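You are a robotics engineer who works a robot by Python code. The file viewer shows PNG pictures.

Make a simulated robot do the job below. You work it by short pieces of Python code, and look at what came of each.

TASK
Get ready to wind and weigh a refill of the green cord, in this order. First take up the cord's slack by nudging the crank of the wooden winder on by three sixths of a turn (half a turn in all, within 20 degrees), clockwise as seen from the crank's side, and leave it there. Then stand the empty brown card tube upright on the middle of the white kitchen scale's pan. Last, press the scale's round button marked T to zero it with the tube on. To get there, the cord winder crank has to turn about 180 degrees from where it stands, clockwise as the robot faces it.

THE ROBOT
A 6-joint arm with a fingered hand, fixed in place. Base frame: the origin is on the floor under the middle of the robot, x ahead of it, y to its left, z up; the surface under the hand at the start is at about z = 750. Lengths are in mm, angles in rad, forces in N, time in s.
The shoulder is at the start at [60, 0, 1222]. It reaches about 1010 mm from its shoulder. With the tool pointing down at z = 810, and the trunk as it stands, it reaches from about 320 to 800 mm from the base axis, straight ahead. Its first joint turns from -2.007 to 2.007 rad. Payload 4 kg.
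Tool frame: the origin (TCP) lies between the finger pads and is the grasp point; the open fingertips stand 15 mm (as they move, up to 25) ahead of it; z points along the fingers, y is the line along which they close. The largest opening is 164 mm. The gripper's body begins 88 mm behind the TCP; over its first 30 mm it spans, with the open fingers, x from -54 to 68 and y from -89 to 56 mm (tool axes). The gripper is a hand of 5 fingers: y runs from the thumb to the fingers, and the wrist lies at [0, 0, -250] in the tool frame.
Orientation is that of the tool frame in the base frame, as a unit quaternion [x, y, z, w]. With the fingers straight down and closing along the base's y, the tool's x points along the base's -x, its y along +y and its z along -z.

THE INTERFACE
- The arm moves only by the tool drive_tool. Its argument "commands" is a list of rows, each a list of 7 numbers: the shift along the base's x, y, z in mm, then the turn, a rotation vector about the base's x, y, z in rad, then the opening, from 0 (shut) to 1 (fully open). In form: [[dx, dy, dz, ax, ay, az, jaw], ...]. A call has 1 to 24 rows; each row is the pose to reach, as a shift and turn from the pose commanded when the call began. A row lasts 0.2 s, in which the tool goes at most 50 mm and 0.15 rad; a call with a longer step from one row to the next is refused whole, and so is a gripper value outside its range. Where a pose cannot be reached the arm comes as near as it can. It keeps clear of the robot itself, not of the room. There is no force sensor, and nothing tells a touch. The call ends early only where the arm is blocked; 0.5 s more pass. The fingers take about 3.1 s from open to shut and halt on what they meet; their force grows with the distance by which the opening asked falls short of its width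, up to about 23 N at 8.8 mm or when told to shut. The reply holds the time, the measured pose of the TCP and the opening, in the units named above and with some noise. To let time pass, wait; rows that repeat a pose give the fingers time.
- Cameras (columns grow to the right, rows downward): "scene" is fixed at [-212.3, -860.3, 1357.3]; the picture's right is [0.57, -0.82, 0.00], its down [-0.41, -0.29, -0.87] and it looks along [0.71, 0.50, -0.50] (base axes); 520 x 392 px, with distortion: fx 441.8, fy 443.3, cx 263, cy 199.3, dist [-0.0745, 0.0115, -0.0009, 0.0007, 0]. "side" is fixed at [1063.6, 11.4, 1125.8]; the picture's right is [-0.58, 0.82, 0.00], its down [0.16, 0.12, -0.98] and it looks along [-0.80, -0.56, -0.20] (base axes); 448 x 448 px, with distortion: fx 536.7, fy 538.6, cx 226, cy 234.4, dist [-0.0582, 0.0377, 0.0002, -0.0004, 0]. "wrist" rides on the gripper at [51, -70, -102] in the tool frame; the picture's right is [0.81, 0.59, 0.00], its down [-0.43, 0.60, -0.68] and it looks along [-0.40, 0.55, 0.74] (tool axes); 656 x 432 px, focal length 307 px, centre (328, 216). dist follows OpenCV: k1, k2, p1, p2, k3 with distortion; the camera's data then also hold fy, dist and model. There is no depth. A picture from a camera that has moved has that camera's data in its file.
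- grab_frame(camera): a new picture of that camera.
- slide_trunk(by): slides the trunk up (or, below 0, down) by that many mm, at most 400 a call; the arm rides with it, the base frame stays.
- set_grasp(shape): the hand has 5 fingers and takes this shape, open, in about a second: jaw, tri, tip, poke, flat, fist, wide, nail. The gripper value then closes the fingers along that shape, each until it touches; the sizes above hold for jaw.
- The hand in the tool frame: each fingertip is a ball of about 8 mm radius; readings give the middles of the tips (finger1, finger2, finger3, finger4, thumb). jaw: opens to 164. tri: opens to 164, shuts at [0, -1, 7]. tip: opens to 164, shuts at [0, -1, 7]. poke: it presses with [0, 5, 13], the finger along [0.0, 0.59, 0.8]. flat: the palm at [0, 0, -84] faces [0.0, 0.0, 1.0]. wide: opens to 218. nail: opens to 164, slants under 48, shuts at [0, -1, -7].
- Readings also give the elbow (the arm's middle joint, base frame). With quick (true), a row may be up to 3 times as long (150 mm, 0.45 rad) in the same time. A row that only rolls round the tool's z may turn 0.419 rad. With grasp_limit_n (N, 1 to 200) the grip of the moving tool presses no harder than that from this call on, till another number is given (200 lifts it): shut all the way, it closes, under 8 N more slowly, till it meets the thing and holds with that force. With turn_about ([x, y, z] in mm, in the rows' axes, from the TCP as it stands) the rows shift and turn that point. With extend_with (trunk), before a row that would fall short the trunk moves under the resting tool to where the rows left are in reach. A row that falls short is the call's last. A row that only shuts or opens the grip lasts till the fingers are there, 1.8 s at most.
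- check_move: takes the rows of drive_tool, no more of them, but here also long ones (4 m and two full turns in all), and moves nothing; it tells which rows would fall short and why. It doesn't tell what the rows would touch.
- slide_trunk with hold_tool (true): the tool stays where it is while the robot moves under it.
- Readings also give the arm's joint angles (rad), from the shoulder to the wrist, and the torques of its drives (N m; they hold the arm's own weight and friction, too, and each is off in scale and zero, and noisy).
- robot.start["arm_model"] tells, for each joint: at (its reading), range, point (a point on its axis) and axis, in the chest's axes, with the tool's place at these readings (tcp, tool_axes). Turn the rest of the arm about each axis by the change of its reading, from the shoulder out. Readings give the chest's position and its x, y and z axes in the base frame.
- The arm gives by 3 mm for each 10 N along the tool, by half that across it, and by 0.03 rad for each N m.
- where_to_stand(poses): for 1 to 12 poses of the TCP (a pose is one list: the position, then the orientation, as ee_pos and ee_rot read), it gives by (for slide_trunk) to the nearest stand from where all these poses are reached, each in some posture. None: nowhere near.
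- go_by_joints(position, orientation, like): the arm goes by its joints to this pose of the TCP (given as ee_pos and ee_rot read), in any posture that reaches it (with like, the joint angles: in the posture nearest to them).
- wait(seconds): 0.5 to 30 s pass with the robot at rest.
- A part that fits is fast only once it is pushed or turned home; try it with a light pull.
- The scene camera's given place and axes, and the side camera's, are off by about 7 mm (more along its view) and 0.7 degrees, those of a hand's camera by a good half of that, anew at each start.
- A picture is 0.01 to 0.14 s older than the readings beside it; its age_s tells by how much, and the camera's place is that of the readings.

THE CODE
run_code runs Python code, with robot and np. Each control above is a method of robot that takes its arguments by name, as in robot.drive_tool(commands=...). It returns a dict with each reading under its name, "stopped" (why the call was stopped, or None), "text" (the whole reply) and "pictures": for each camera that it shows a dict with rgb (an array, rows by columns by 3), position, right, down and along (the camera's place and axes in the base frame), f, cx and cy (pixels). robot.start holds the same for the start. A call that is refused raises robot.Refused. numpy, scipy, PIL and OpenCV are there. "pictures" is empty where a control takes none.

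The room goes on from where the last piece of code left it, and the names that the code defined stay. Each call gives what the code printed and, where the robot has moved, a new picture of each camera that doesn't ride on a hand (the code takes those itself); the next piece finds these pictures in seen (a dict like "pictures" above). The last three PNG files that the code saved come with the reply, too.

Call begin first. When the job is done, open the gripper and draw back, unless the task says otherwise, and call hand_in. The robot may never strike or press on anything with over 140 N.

Request:
begin()

```text
The code runs in /workdir/runs/start0.
t: 0.0
ee_pos: [474.1, -272.0, 1119.6]
ee_rot: [0.0, 1.0, 0.0, 0.0]
opening: 164.2
shape: jaw
fingertips: [[84.9, -27.4, 7.2], [53.1, 73.0, 6.9], [-52.8, 72.1, 7.1], [-86.0, -27.9, 6.7], [-0.1, -90.1, 6.2]]
joint angles: [0.583, 0.271, 0.0, 1.859, 0.0, 1.012, -2.154]
joint torques: [0.21, -21.02, -0.63, -12.28, -0.15, -0.01, -0.21]
elbow: [170.2, -72.1, 1552.3]
trunk travel left (down, up): [-750.0, 240.0]
chest position: [1.1, -0.7, 1221.0]
chest axes: [[1.0, 0.0, -0.001], [0.0, 1.0, 0.0001], [0.001, -0.0001, 1.0]]
at 0 s; pictures: scene, side
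```

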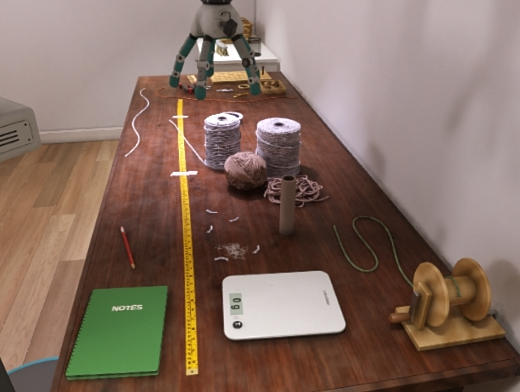

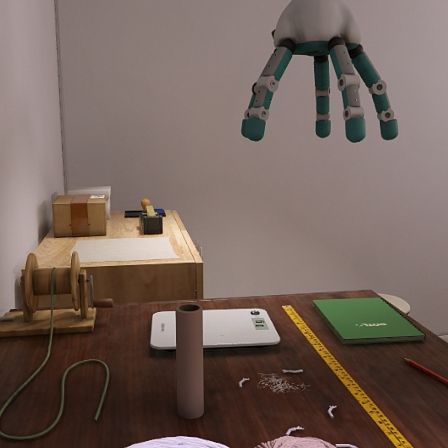

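```python
from PIL import Image
import cv2, json
print({k:v for k,v in robot.start.items() if k not in('pictures','text')})
def save(p,name,scale=2,crop=None):
    im=Image.fromarray(p['rgb'])
    if crop: im=im.crop(crop)
    im=im.resize((int(im.width*scale),int(im.height*scale)),Image.LANCZOS); im.save(name)
P={}
for c in ['scene','side','wrist']:
    r=robot.grab_frame(camera=c); P[c]=r['pictures'][c]
    print(c,{k:v for k,v in P[c].items() if k!='rgb'})
    save(P[c],c+'.png',2.5 if c!='wrist' else 2)
```

```text
{'stopped': None, 't': 0.0, 'ee_pos': [474.1, -272.0, 1119.6], 'ee_rot': [0.0, 1.0, 0.0, 0.0], 'opening': 164.2, 'shape': 'jaw', 'fingertips': [[84.9, -27.4, 7.2], [53.1, 73.0, 6.9], [-52.8, 72.1, 7.1], [-86.0, -27.9, 6.7], [-0.1, -90.1, 6.2]], 'joint angles': [0.583, 0.271, 0.0, 1.859, 0.0, 1.012, -2.154], 'joint torques': [0.21, -21.02, -0.63, -12.28, -0.15, -0.01, -0.21], 'elbow': [170.2, -72.1, 1552.3], 'trunk travel left (down, up)': [-750.0, 240.0], 'chest position': [1.1, -0.7, 1221.0], 'chest axes': [[1.0, 0.0, -0.001], [0.0, 1.0, 0.0001], [0.001, -0.0001, 1.0]], 'arm_model': {'at': [0.58294, 0.27018, 0.0, 1.8586, -0.00017, 1.01281, -2.15374], 'range': [[-1.95477, 1.95477], [-0.31416, 2.70526], [0.0, 0.0], [0.03491, 2.56563], [-2.86234, 2.86234], [-1.41372, 1.41372], [-3.00197, 3.00197]], 'point': [[58.9, 0.1, -99.6], [58.8, 0.1, 0.4], [82.2, -15.4, 102.4], [168.4, -72.4, 330.1], [277.2, -144.1, 294.8], [472.1, -272.5, 149.5], [472.1, -272.6, 79.5]], 'axis': [[0.001, -0.0001, -1.0], [0.5505, 0.8348, 0.0005], [0.0, 0.0, 0.0], [0.5505, 0.8348, 0.0005], [0.7088, -0.4671, -0.5286], [0.5505, 0.8348, 0.0004], [0.001, -0.0002, -1.0]], 'slides': [False, False, False, False, False, False, False], 'tcp': [472.3, -272.6, -100.5], 'tool_axes': [[-1.0, -0.0001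, -0.001], [-0.0001, 1.0, -0.0002], [0.001, -0.0002, -1.0]]}}
scene {'position': array([-212.3, -860.3, 1357.3]), 'right': array([ 0.5736, -0.8191,  0.    ]), 'down': array([-0.4081, -0.2858, -0.8671]), 'along': array([ 0.7102,  0.4973, -0.4982]), 'f': 441.8, 'cx': 263.0, 'cy': 199.3, 'fy': 443.3, 'dist': array([-0.0745,  0.0115, -0.0009,  0.0007,  0.    ]), 'model': 'radial', 'age_s': 0.092}
side {'position': array([1063.6,   11.4, 1125.8]), 'right': array([-0.5766,  0.817 ,  0.    ]), 'down': array([ 0.1639,  0.1157, -0.9797]), 'along': array([-0.8004, -0.5649, -0.2006]), 'f': 536.7, 'cx': 226.0, 'cy': 234.4, 'fy': 538.6, 'dist': array([-0.0582,  0.0377,  0.0002, -0.0004,  0.    ]), 'model': 'radial', 'age_s': 0.081}
wrist {'position': array([ 422.3, -343.8, 1220.6]), 'right': array([-0.8103,  0.5859,  0.0013]), 'down': array([0.4321, 0.5961, 0.6768]), 'along': array([ 0.3957,  0.549 , -0.7362]), 'f': 307.0, 'cx': 328.0, 'cy': 216.0, 'age_s': 0.078}
at 0 s; pictures: scene.png, side.png, wrist.png
```

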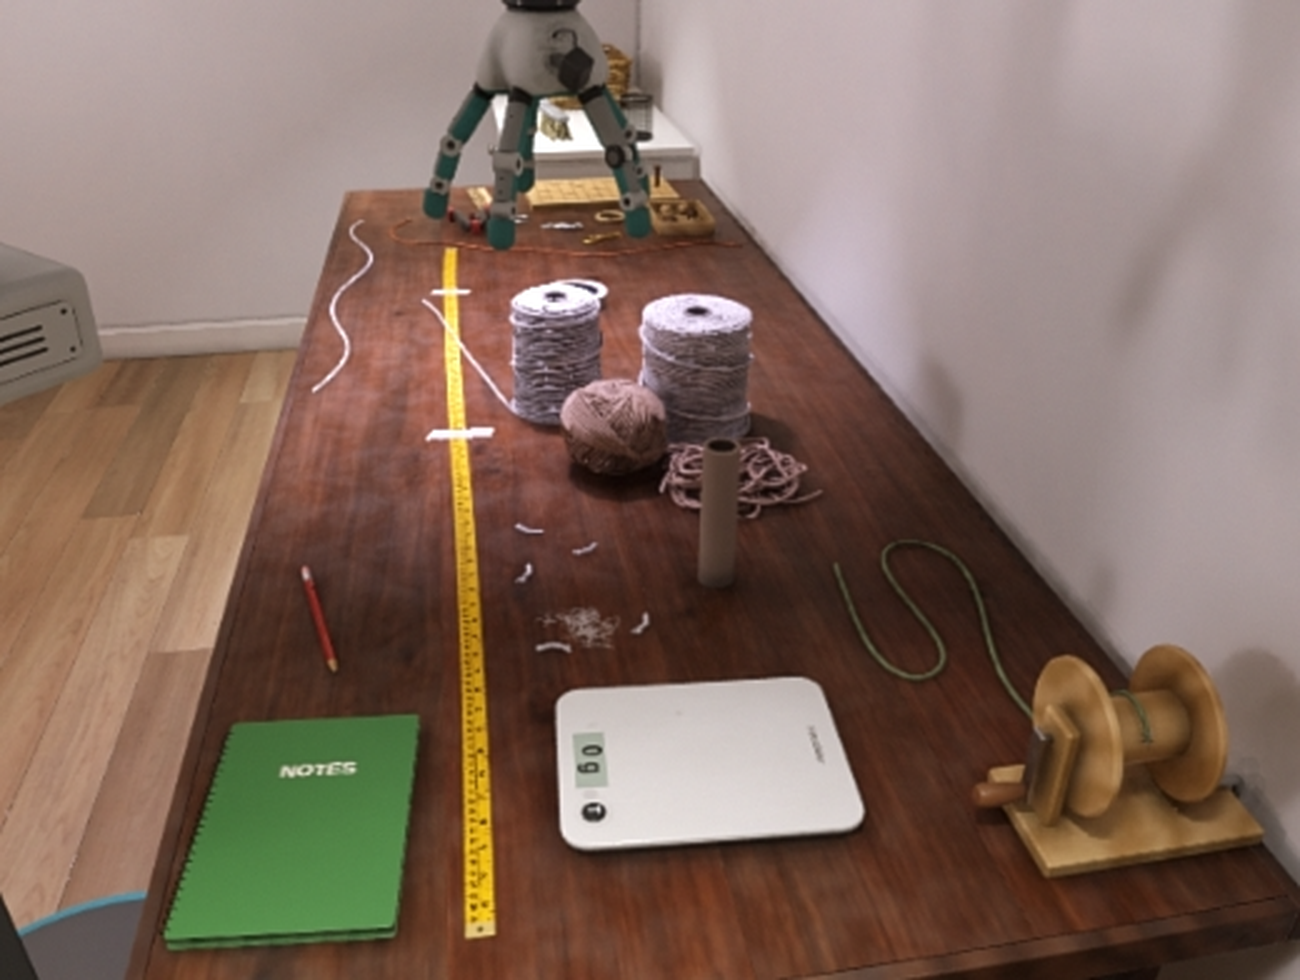

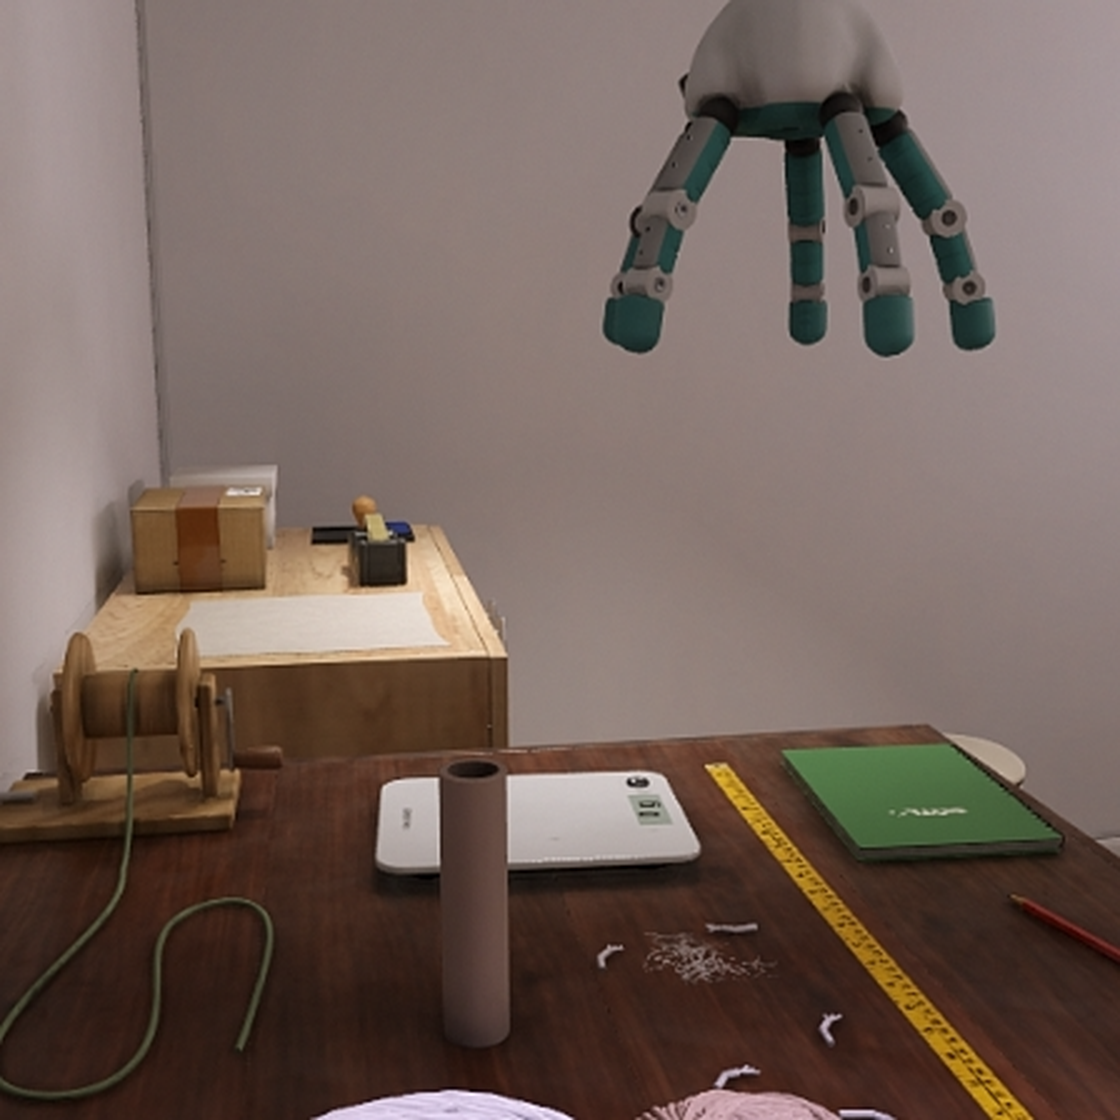

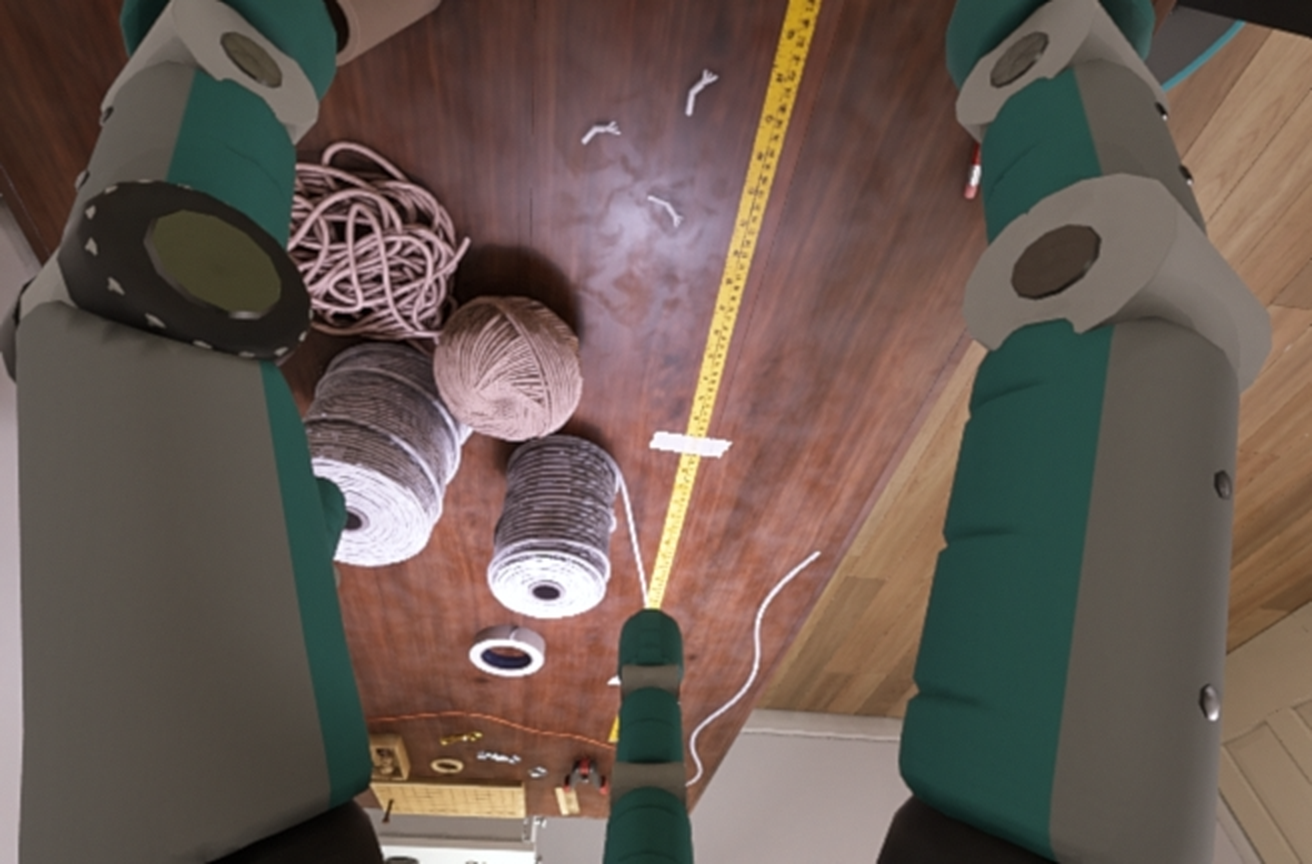

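```python
from scipy.spatial.transform import Rotation as Rot
def Kd(p):
    K=np.array([[p['f'],0,p['cx']],[0,p.get('fy',p['f']),p['cy']],[0,0,1.]])
    return K,np.array(p.get('dist',np.zeros(5)),float)
def Rc(p): return np.array([p['right'],p['down'],p['along']],float)
def ray(p,u,v):
    K,d=Kd(p); x=cv2.undistortPoints(np.array([[[u,v]]],float),K,d)[0,0]
    r=Rc(p).T@np.array([x[0],x[1],1]); return np.array(p['position'],float),r/np.linalg.norm(r)
def onz(p,u,v,z=750):
    o,r=ray(p,u,v); return o+r*(z-o[2])/r[2]
def proj(p,X):
    K,d=Kd(p); X=np.atleast_2d(np.array(X,float)); c=(X-p['position'])@Rc(p).T
    return cv2.projectPoints(c,np.zeros(3),np.zeros(3),K,d)[0][:,0]
def tri(*obs):
    A=np.zeros((3,3));b=np.zeros(3);L=[]
    for p,u,v in obs:
        o,r=ray(p,u,v);M=np.eye(3)-np.outer(r,r);A+=M;b+=M@o;L.append((o,M))
    X=np.linalg.solve(A,b); return X.round(1),[round(float(np.linalg.norm(M@(X-o))),1) for o,M in L]
np.set_printoptions(suppress=True,precision=3,linewidth=150)
save(P['scene'],'a.png',8,(380,245,520,365))
save(P['side'],'b.png',8,(0,235,130,345))
S,D=P['scene'],P['side']
print('handle tip',tri((S,978/2.5,795/2.5),(D,281/2.5,757/2.5)))
print('tube top',tri((S,721/2.5,445/2.5),(D,473/2.5,770/2.5)))
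print('T',tri((S,594/2.5,811/2.5),(D,638/2.5,782/2.5)))
print('tape end',tri((S,481/2.5,937/2.5),(D,715/2.5,765/2.5)))
print('cord end',tri((S,836/2.5,565/2.5),(D,240/2.5,1050/2.5)))
for n,(u,v) in dict(tl=(348,191),tr=(700,180),nr=(1298,895),l=(130,975),tube=(716,577),w1=(1047,875),w2=(1263,840)).items():
    print(n,onz(S,u/2.5,v/2.5))
```

```text
handle tip (array([ 387.6, -725.1,  790.2]), [5.9, 5.9])
tube top (array([ 559.4, -396.1,  897.7]), [4.5, 4.5])
T (array([ 230.2, -501.6,  773.4]), [5.4, 5.4])
tape end (array([ 112.5, -498.9,  754.8]), [5.7, 5.7])
cord end (array([ 647.6, -481.6,  752.9]), [5.0, 5.0])
tl [1363.225 1066.904  750.   ]
tr [1870.919  482.875  750.   ]
nr [ 456.434 -934.515  750.   ]
l [ -43.698 -328.129  750.   ]
tube [ 559.573 -389.992  750.   ]
w1 [ 376.867 -780.969  750.   ]
w2 [ 497.169 -904.076  750.   ]
at 0 s; pictures: a.png, b.png
```

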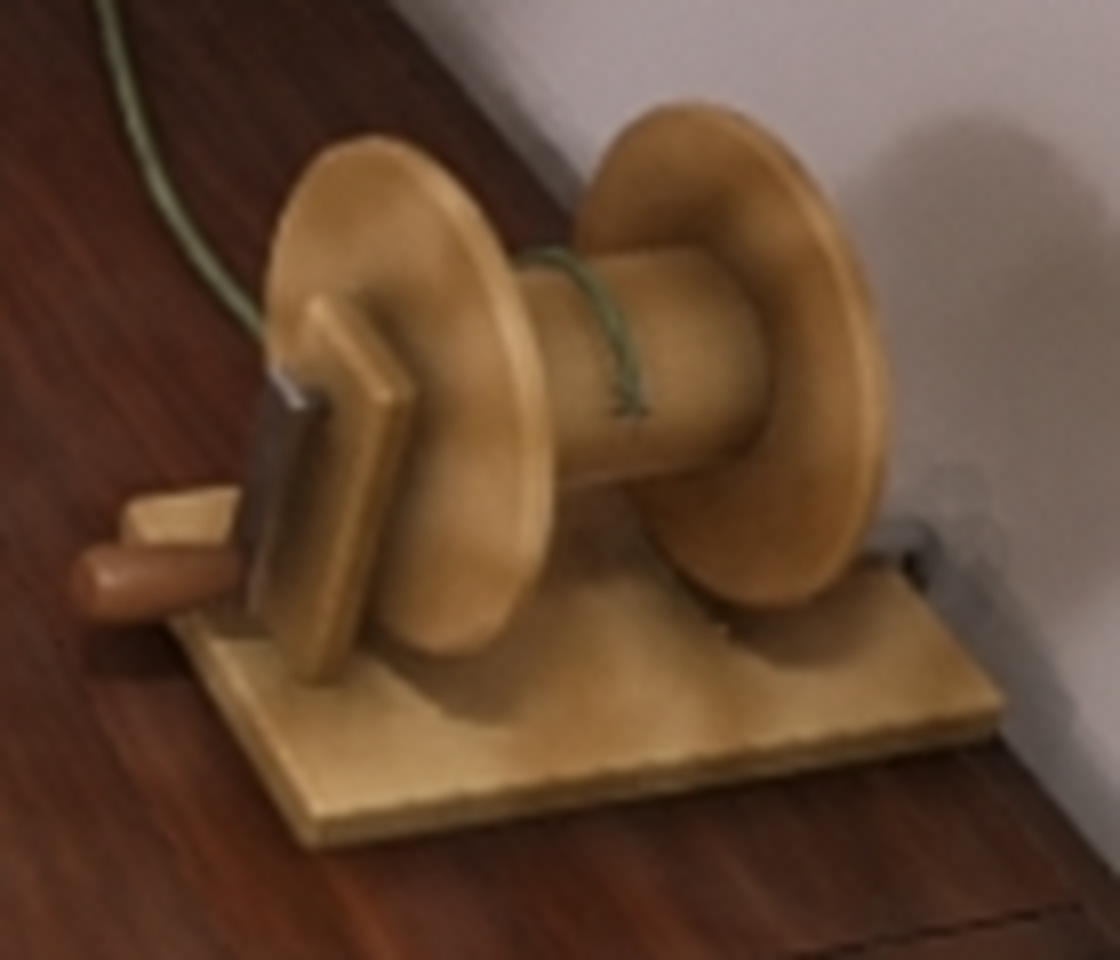

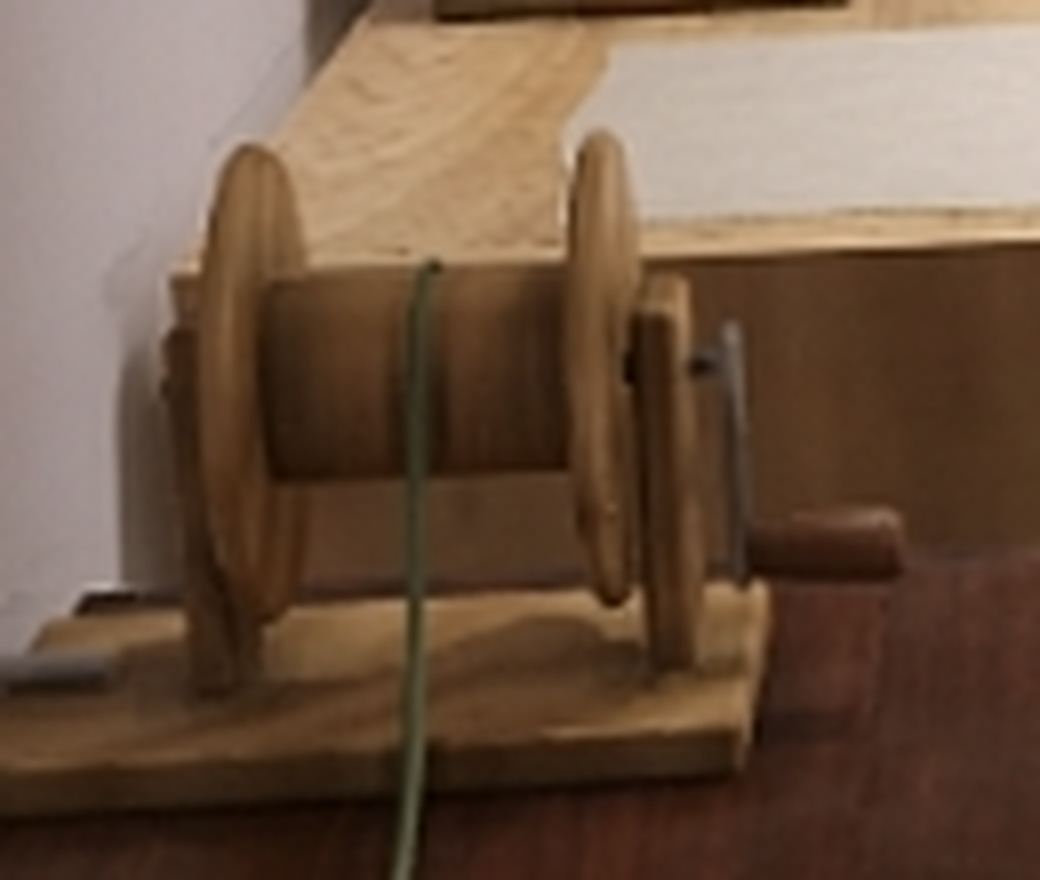

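```python
def grab(c): return robot.grab_frame(camera=c)['pictures'][c]
ims=[];ws=[];SH={}
for sh in ['poke','tip','tri','flat']:
    r=robot.set_grasp(shape=sh); r=robot.wait(seconds=1)
    print(sh,r['opening'],r['fingertips'],r['t'])
    d=grab('side');s=grab('scene');w=grab('wrist');SH[sh]=(r,s,d,w)
    a=Image.fromarray(d['rgb']).crop((210,0,440,170)).resize((460,340),Image.LANCZOS)
    b=Image.fromarray(s['rgb']).crop((145,0,295,111)).resize((460,340),Image.LANCZOS)
    ims.append(np.vstack([np.array(a),np.array(b)])); ws.append(w['rgb'])
Image.fromarray(np.hstack(ims)).save('a.png')
Image.fromarray(np.vstack([np.hstack(ws[:2]),np.hstack(ws[2:])])).save('b.png')
```

```text
poke 0.1 [[25.0, -9.9, -31.8], [15.7, 22.2, -31.9], [-16.3, 22.1, -31.2], [-24.4, -7.8, -31.5], [1.0, 0.7, 6.7]] 2.6
tip 163.6 [[110.1, -36.0, -8.0], [53.6, 73.1, 5.8], [-53.1, 73.2, 6.9], [-111.3, -35.6, -9.0], [0.4, -90.3, 5.7]] 4.6
tri 163.6 [[110.1, -36.0, -8.0], [53.6, 73.1, 5.8], [-53.1, 73.2, 6.9], [-111.3, -35.6, -9.0], [0.4, -90.3, 5.7]] 6.5
flat 0.0 [[26.1, -4.1, 16.6], [13.4, 21.4, 14.9], [-13.2, 21.7, 14.5], [-25.2, -2.1, 14.7], [-0.1, 26.2, -9.7]] 8.4
at 8 s; pictures: scene, side, a.png, b.png
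```

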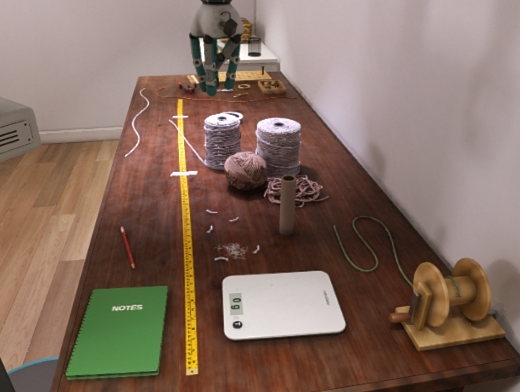

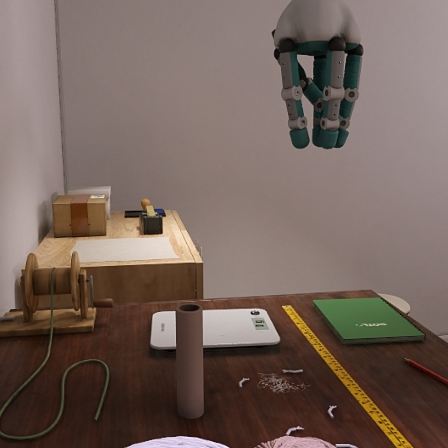

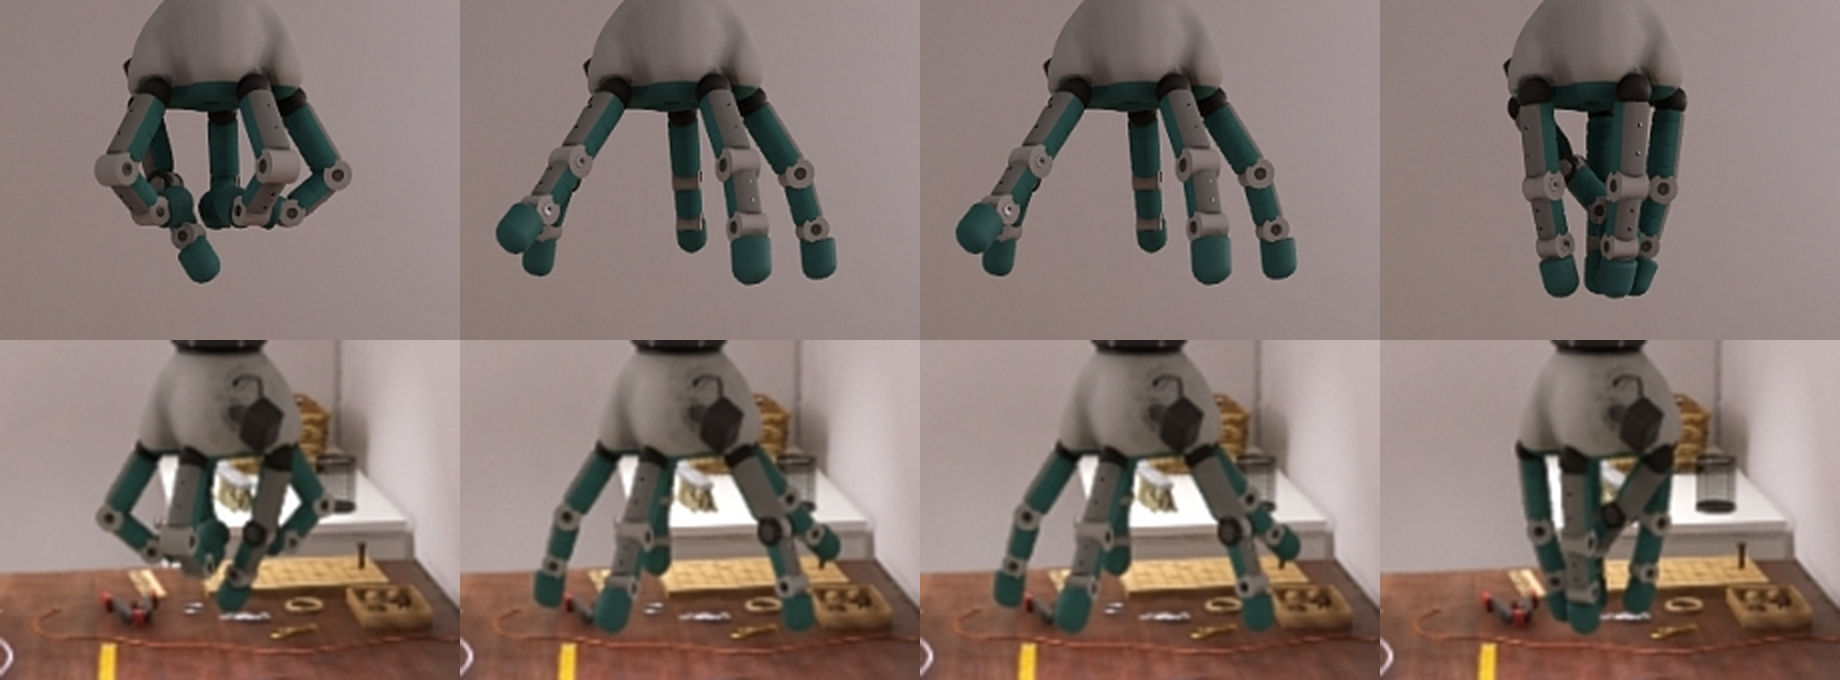

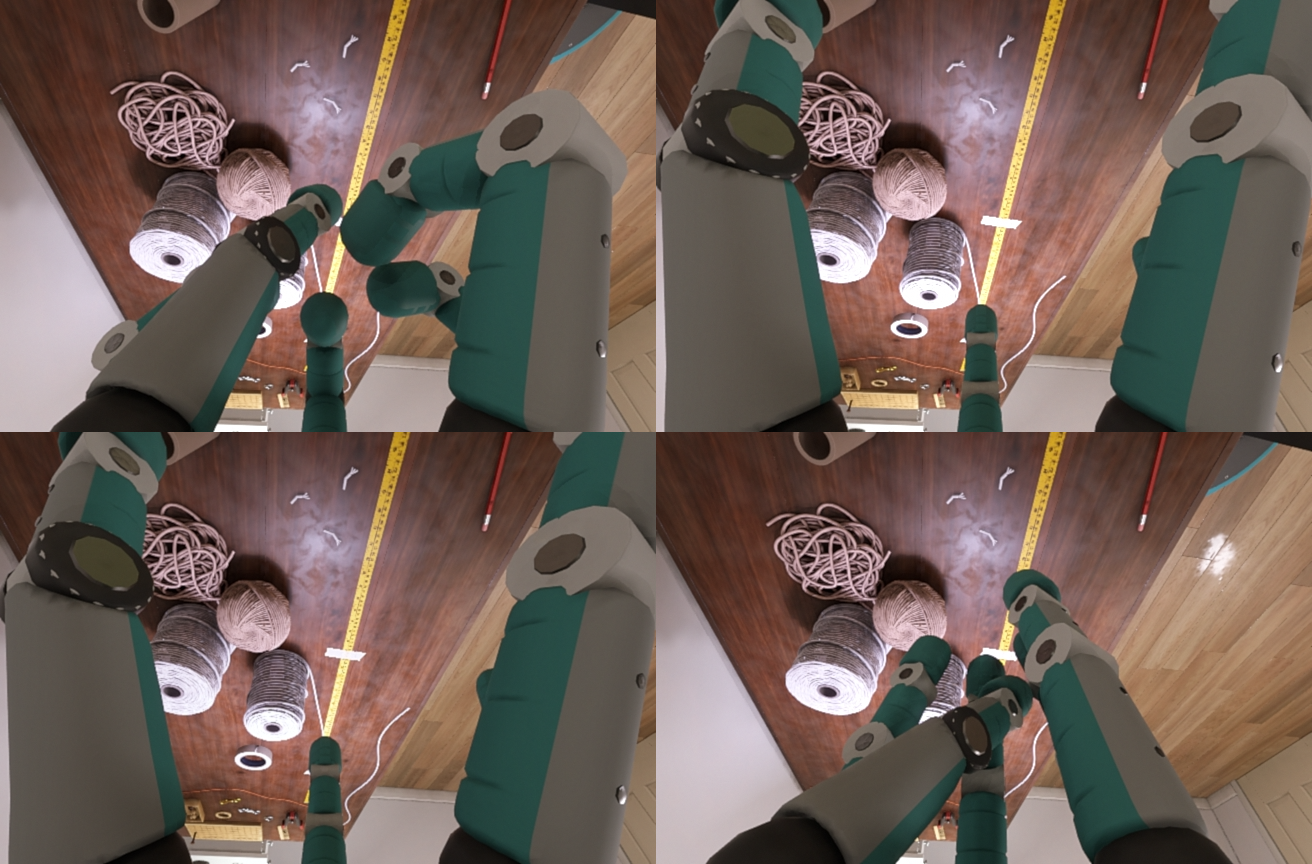

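```python
R0=Rot.from_quat([0,1,0,0])
CMD={'p':np.array([474.1,-272.0,1119.6]),'R':R0,'j':1.0}
LAST={}
def Rz(d): return Rot.from_euler('z',d,degrees=True)
def rows_for(poses,j=None):
    rows=[]
    for ps in poses:
        p,R=ps[0],ps[1]; jj=ps[2] if len(ps)>2 else (CMD['j'] if j is None else j)
        rows.append([*map(float,np.array(p)-CMD['p']),*map(float,(R*CMD['R'].inv()).as_rotvec()),float(jj)])
    return rows
def report(r):
    e=np.array(r['ee_pos'])-CMD['p']; er=(Rot.from_quat(r['ee_rot'])*CMD['R'].inv()).as_rotvec()
    print('t',r['t'],'pos',r['ee_pos'],'err',e.round(1),er.round(3),'open',r['opening'],'stop',r['stopped'],'q',r['joint angles'])
def run(poses,quiet=False,**kw):
    for i in range(0,len(poses),24):
        ch=poses[i:i+24]
        r=robot.drive_tool(commands=rows_for(ch),**kw); LAST['r']=r
        CMD['p']=np.array(ch[-1][0],float);CMD['R']=ch[-1][1]
        if len(ch[-1])>2: CMD['j']=ch[-1][2]
        if r['stopped']:
            report(r); print(r['text']); CMD['p']=np.array(r['ee_pos']);CMD['R']=Rot.from_quat(r['ee_rot']); raise RuntimeError('stopped')
    if not quiet: report(r)
    return r
def path(p,R=None,step=30,astep=0.12,p0=None,Rs=None):
    p0=CMD['p'] if p0 is None else np.array(p0,float); Rs=CMD['R'] if Rs is None else Rs
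    R=Rs if R is None else R; p=np.array(p,float)
    rv=(R*Rs.inv()).as_rotvec()
    n=max(1,int(np.ceil(max(np.linalg.norm(p-p0)/step,np.linalg.norm(rv)/astep))))
    return [(p0+(p-p0)*k/n,Rot.from_rotvec(rv*k/n)*Rs) for k in range(1,n+1)]
def move(p,R=None,step=30,astep=0.12,quiet=False,**kw): return run(path(p,R,step,astep),quiet=quiet,**kw)
def check(poses):
    r=robot.check_move(commands=rows_for(poses)); print(r['text']); return r
def shape(s):
    r=robot.set_grasp(shape=s); CMD['j']=1.0; return r
shape('tip')
Rv=Rz(-99)*R0
check([([300,-620,1030],Rv)])
r=move([300,-620,1030],Rv)
print(r['text'])
W=[]
w=grab('wrist');W.append(w);save(w,'a.png',2)
```

```text
every row is in reach
fingertips at the last pose, as now bent (base frame): [[282.0, -512.0, 1035.0], [377.0, -581.0, 1023.0], [361.0, -682.0, 1023.0], [249.0, -720.0, 1036.0], [216.0, -608.0, 1021.0]]
t 13.5 pos [298.8, -621.3, 1031.0] err [-1.2 -1.3  1. ] [ 0.001 -0.002  0.004] open 163.8 stop None q [1.204, 0.827, 0.0, 1.218, 0.003, 1.094, -1.052]
t: 13.5
ee_pos: [298.8, -621.3, 1031.0]
ee_rot: [0.759, 0.651, 0.001, 0.0]
opening: 163.8
shape: tip
fingertips: [[110.2, -36.5, -8.4], [53.0, 74.0, 6.4], [-53.4, 72.5, 6.2], [-111.1, -36.4, -8.9], [-0.8, -89.4, 7.7]]
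joint angles: [1.204, 0.827, 0.0, 1.218, 0.003, 1.094, -1.052]
joint torques: [0.14, -33.36, -0.67, -11.88, -0.07, -0.05, -0.23]
elbow: [162.9, -268.0, 1429.9]
joints allow a turn about the tool's z of: [4.014, -1.92]
trunk travel left (down, up): [-750.0, 240.0]
chest position: [1.0, -2.3, 1221.3]
chest axes: [[1.0, 0.0, -0.0006], [0.0, 1.0, 0.0015], [0.0006, -0.0015, 1.0]]
at 14 s; pictures: scene, side, a.png
```

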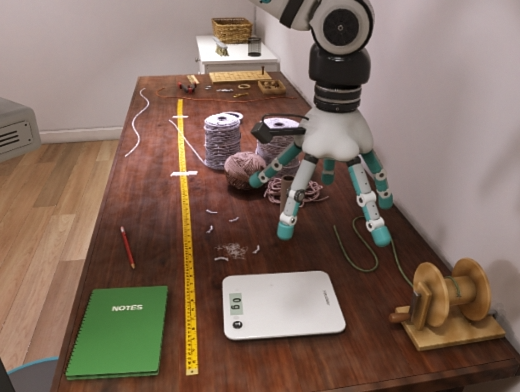

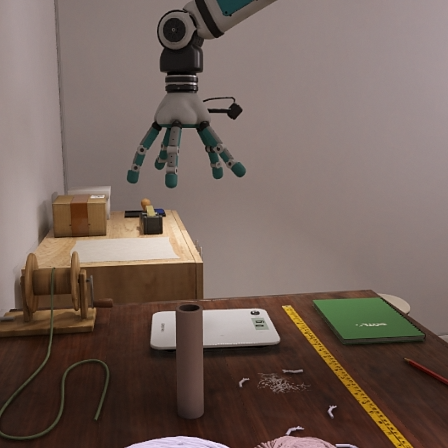

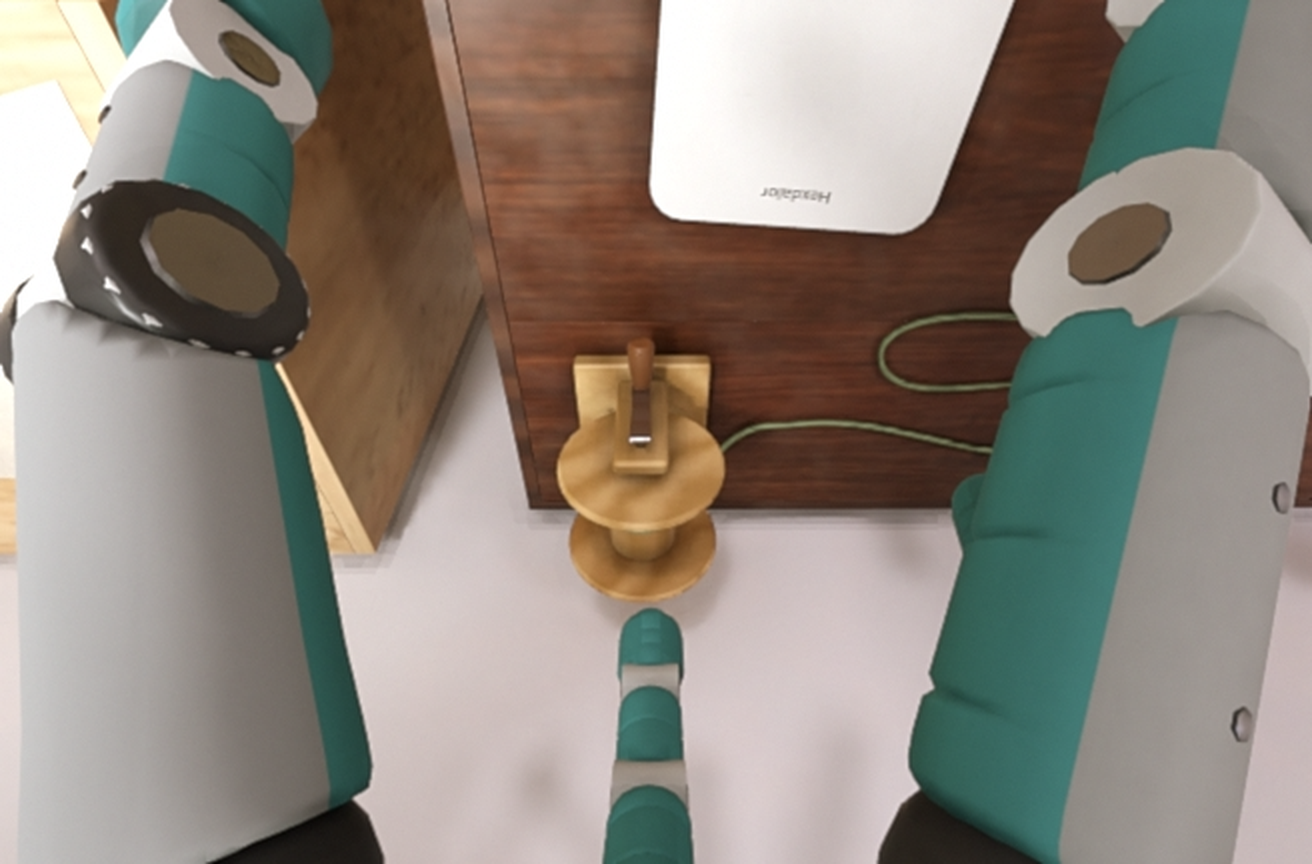

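```python
V=[]
def snap():
    r=robot.wait(seconds=0.5)
    rw=robot.grab_frame(camera='wrist')
    d={'r':r,'w':rw['pictures']['wrist'],'s':grab('scene'),'d':grab('side')}
    V.append(d); return d
snap()
move([300,-630,890],Rv); v=snap(); save(v['w'],'a.png',2)
move([380,-570,900],Rz(-135)*R0); v=snap(); save(v['w'],'b.png',2)
move([300,-630,900],Rv)
move([255,-705,900],Rz(-65)*R0); v=snap(); save(v['w'],'c.png',2)
```

```text
t 15.5 pos [301.7, -630.5, 889.8] err [ 1.7 -0.5 -0.2] [ 0.001 -0.002  0.004] open 163.8 stop None q [1.208, 1.07, 0.0, 1.154, 0.003, 0.915, -1.056]
t 17.6 pos [379.7, -571.0, 900.3] err [-0.3 -1.   0.3] [ 0.003 -0.001 -0.001] open 163.8 stop None q [1.061, 0.997, 0.0, 1.269, 0.003, 0.874, -0.278]
t 19.7 pos [299.2, -630.0, 900.2] err [-0.8  0.   0.2] [0.004 0.001 0.004] open 163.8 stop None q [1.208, 1.054, 0.0, 1.157, 0.002, 0.935, -1.054]
t 21.2 pos [254.3, -705.4, 901.3] err [-0.7 -0.4  1.3] [ 0.003 -0.002  0.004] open 163.8 stop None q [1.304, 1.262, 0.0, 0.756, 0.003, 1.124, -1.745]
at 22 s; pictures: scene, side, a.png, b.png, c.png
```

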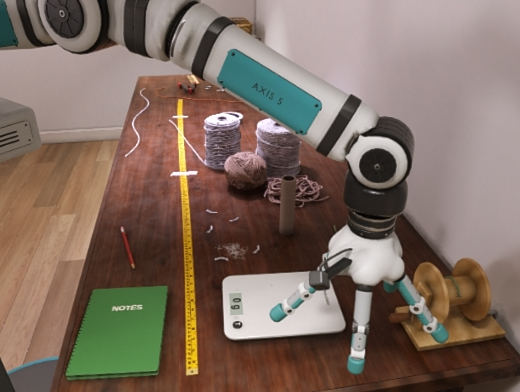

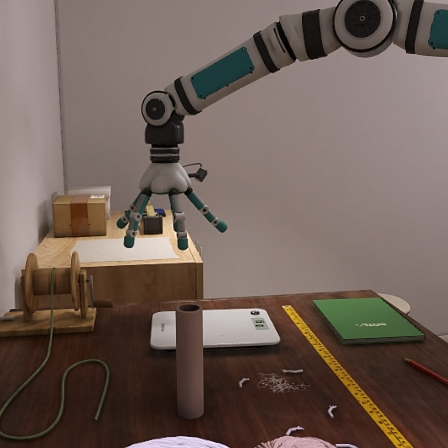

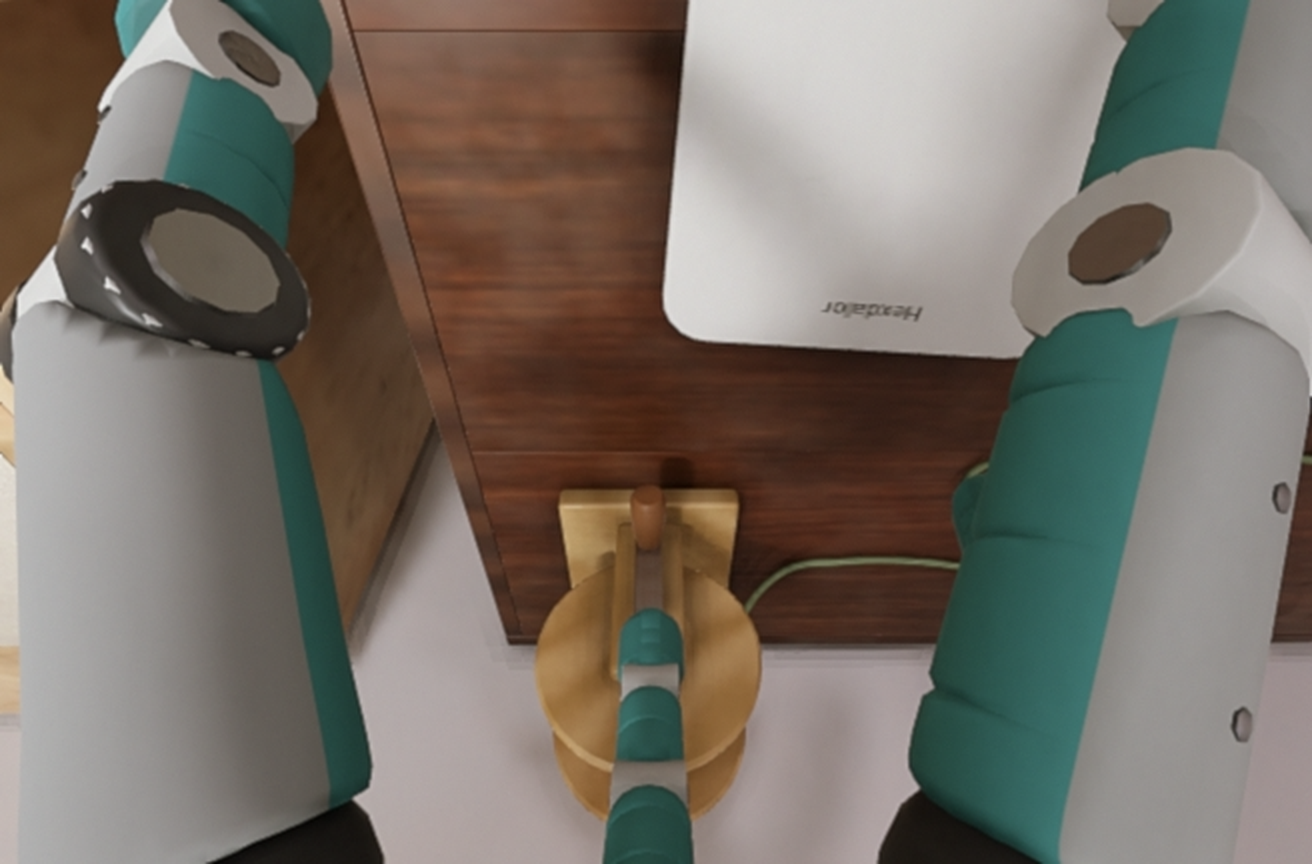

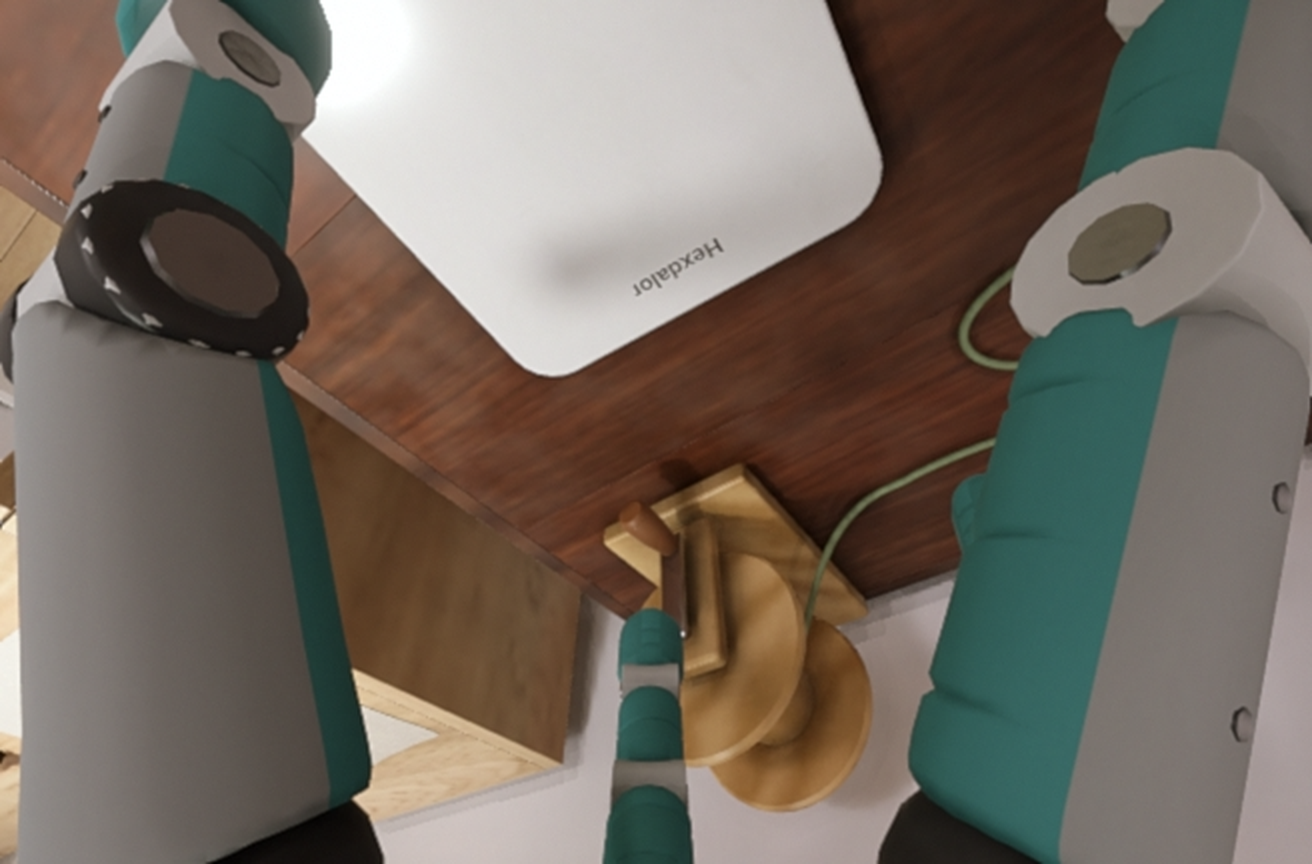

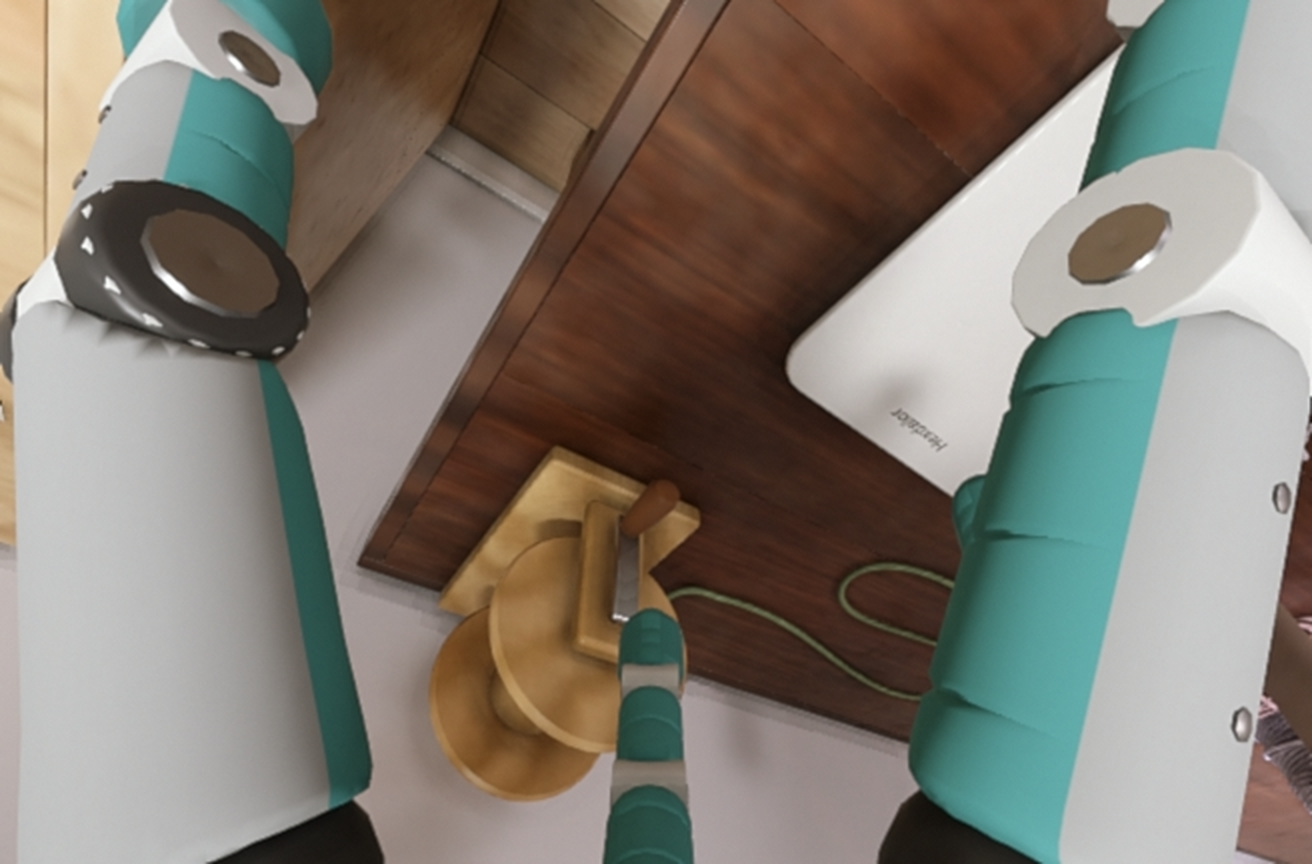

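```python
A=np.array([1,-1,0])/2**.5; E=np.array([1,1,0])/2**.5; Z=np.array([0,0,1.])
def T(X): X=np.array(X); return np.array([X@A,X@E,X@Z]).round(1)
def B(a,e,z): return a*A+e*E+z*Z
def t2(*o):
    X,res=tri(*[(V[i]['w'],u/2,v/2) for i,u,v in o]); print(X,T(X),res); return X
print('base corner near'); t2((0,576,357),(1,561,492),(2,604,535),(3,555,447))
print('base corner far'); t2((0,709,356),(1,737,490),(2,742,464),(3,699,512))
print('handle tip'); t2((0,641,347),(1,648,498),(2,632,514),(3,664,490))
print('H'); t2((0,828,197),(1,918,314),(2,716,247),(3,941,446))
print('table corner'); t2((0,530,507),(1,510,643),(3,361,565))
print('arm top'); t2((0,640,441),(3,623,619))
print('post top near'); t2((0,615,464),(3,577,645))
print('post top far'); t2((0,667,465),(2,724,663))
```

```text
base corner near
[ 381.9 -785.6  767.5] [ 825.5 -285.5  767.5] [1.8, 2.1, 1.5, 1.1]
base corner far
[ 451.3 -717.7  764.6] [ 826.6 -188.4  764.6] [1.9, 1.9, 0.3, 1.0]
handle tip
[ 393.2 -729.1  798.4] [ 793.6 -237.5  798.4] [3.1, 1.2, 0.9, 1.4]
H
[ 406.  -588.8  780.5] [ 703.4 -129.3  780.5] [1.8, 1.2, 0.6, 0.5]
table corner
[ 463.4 -945.5  763.8] [ 996.2 -340.9  763.8] [2.7, 1.7, 1.7]
arm top
[ 418.3 -753.9  852.7] [ 828.9 -237.3  852.7] [1.7, 1.7]
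post top near
[ 414.3 -772.7  864.6] [ 839.3 -253.4  864.6] [0.2, 0.2]
post top far
[ 440.3 -752.4  862.4] [ 843.4 -220.7  862.4] [0.5, 0.5]
at 22 s; pictures: none, as the robot has not moved
```

```python
def tilt(deg,axis): return Rot.from_rotvec(np.radians(deg)*np.array(axis,float))
# tilt so that tool z leans toward +A : rotate -Z toward A
print(tilt(30,-E).apply(-Z))
Rt=tilt(30,-E)*Rv
move([290,-630,910],Rv)
check([(B(690,-237,880),Rt)])
move(B(690,-237,880),Rt); v=snap(); save(v['w'],'a.png',2)
move([200,-480,930],Rv,quiet=True)
move([150,-400,930],Rv); v=snap(); save(v['w'],'b.png',2)
move([230,-370,980],tilt(-25,-E)*Rz(-130)*R0); v=snap(); save(v['w'],'c.png',2)
```

```text
[ 0.354 -0.354 -0.866]
t 23.0 pos [288.2, -630.7, 910.3] err [-1.8 -0.7  0.3] [-0.004  0.002 -0.   ] open 163.8 stop None q [1.222, 1.021, 0.0, 1.192, -0.003, 0.923, -1.063]
every row is in reach
fingertips at the last pose, as now bent (base frame): [[307.0, -548.0, 841.0], [400.0, -615.0, 890.0], [377.0, -714.0, 920.0], [260.0, -754.0, 907.0], [240.0, -651.0, 839.0]]
t 24.5 pos [317.5, -656.7, 881.4] err [-2.8 -1.2  1.4] [-0.002  0.002  0.001] open 163.8 stop None q [1.279, 0.96, 0.0, 1.517, 0.906, 0.305, -1.95]
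t 28.4 pos [148.4, -399.5, 930.7] err [-1.6  0.5  0.7] [-0.001  0.002  0.001] open 163.8 stop None q [1.353, 0.449, 0.0, 2.217, 0.003, 0.473, -1.201]
t 30.6 pos [230.0, -370.0, 982.1] err [0.  0.  2.1] [-0.003  0.     0.001] open 163.8 stop None q [1.068, 0.564, 0.0, 1.897, -0.136, 1.1, -0.283]
at 31 s; pictures: scene, side, a.png, b.png, c.png
```

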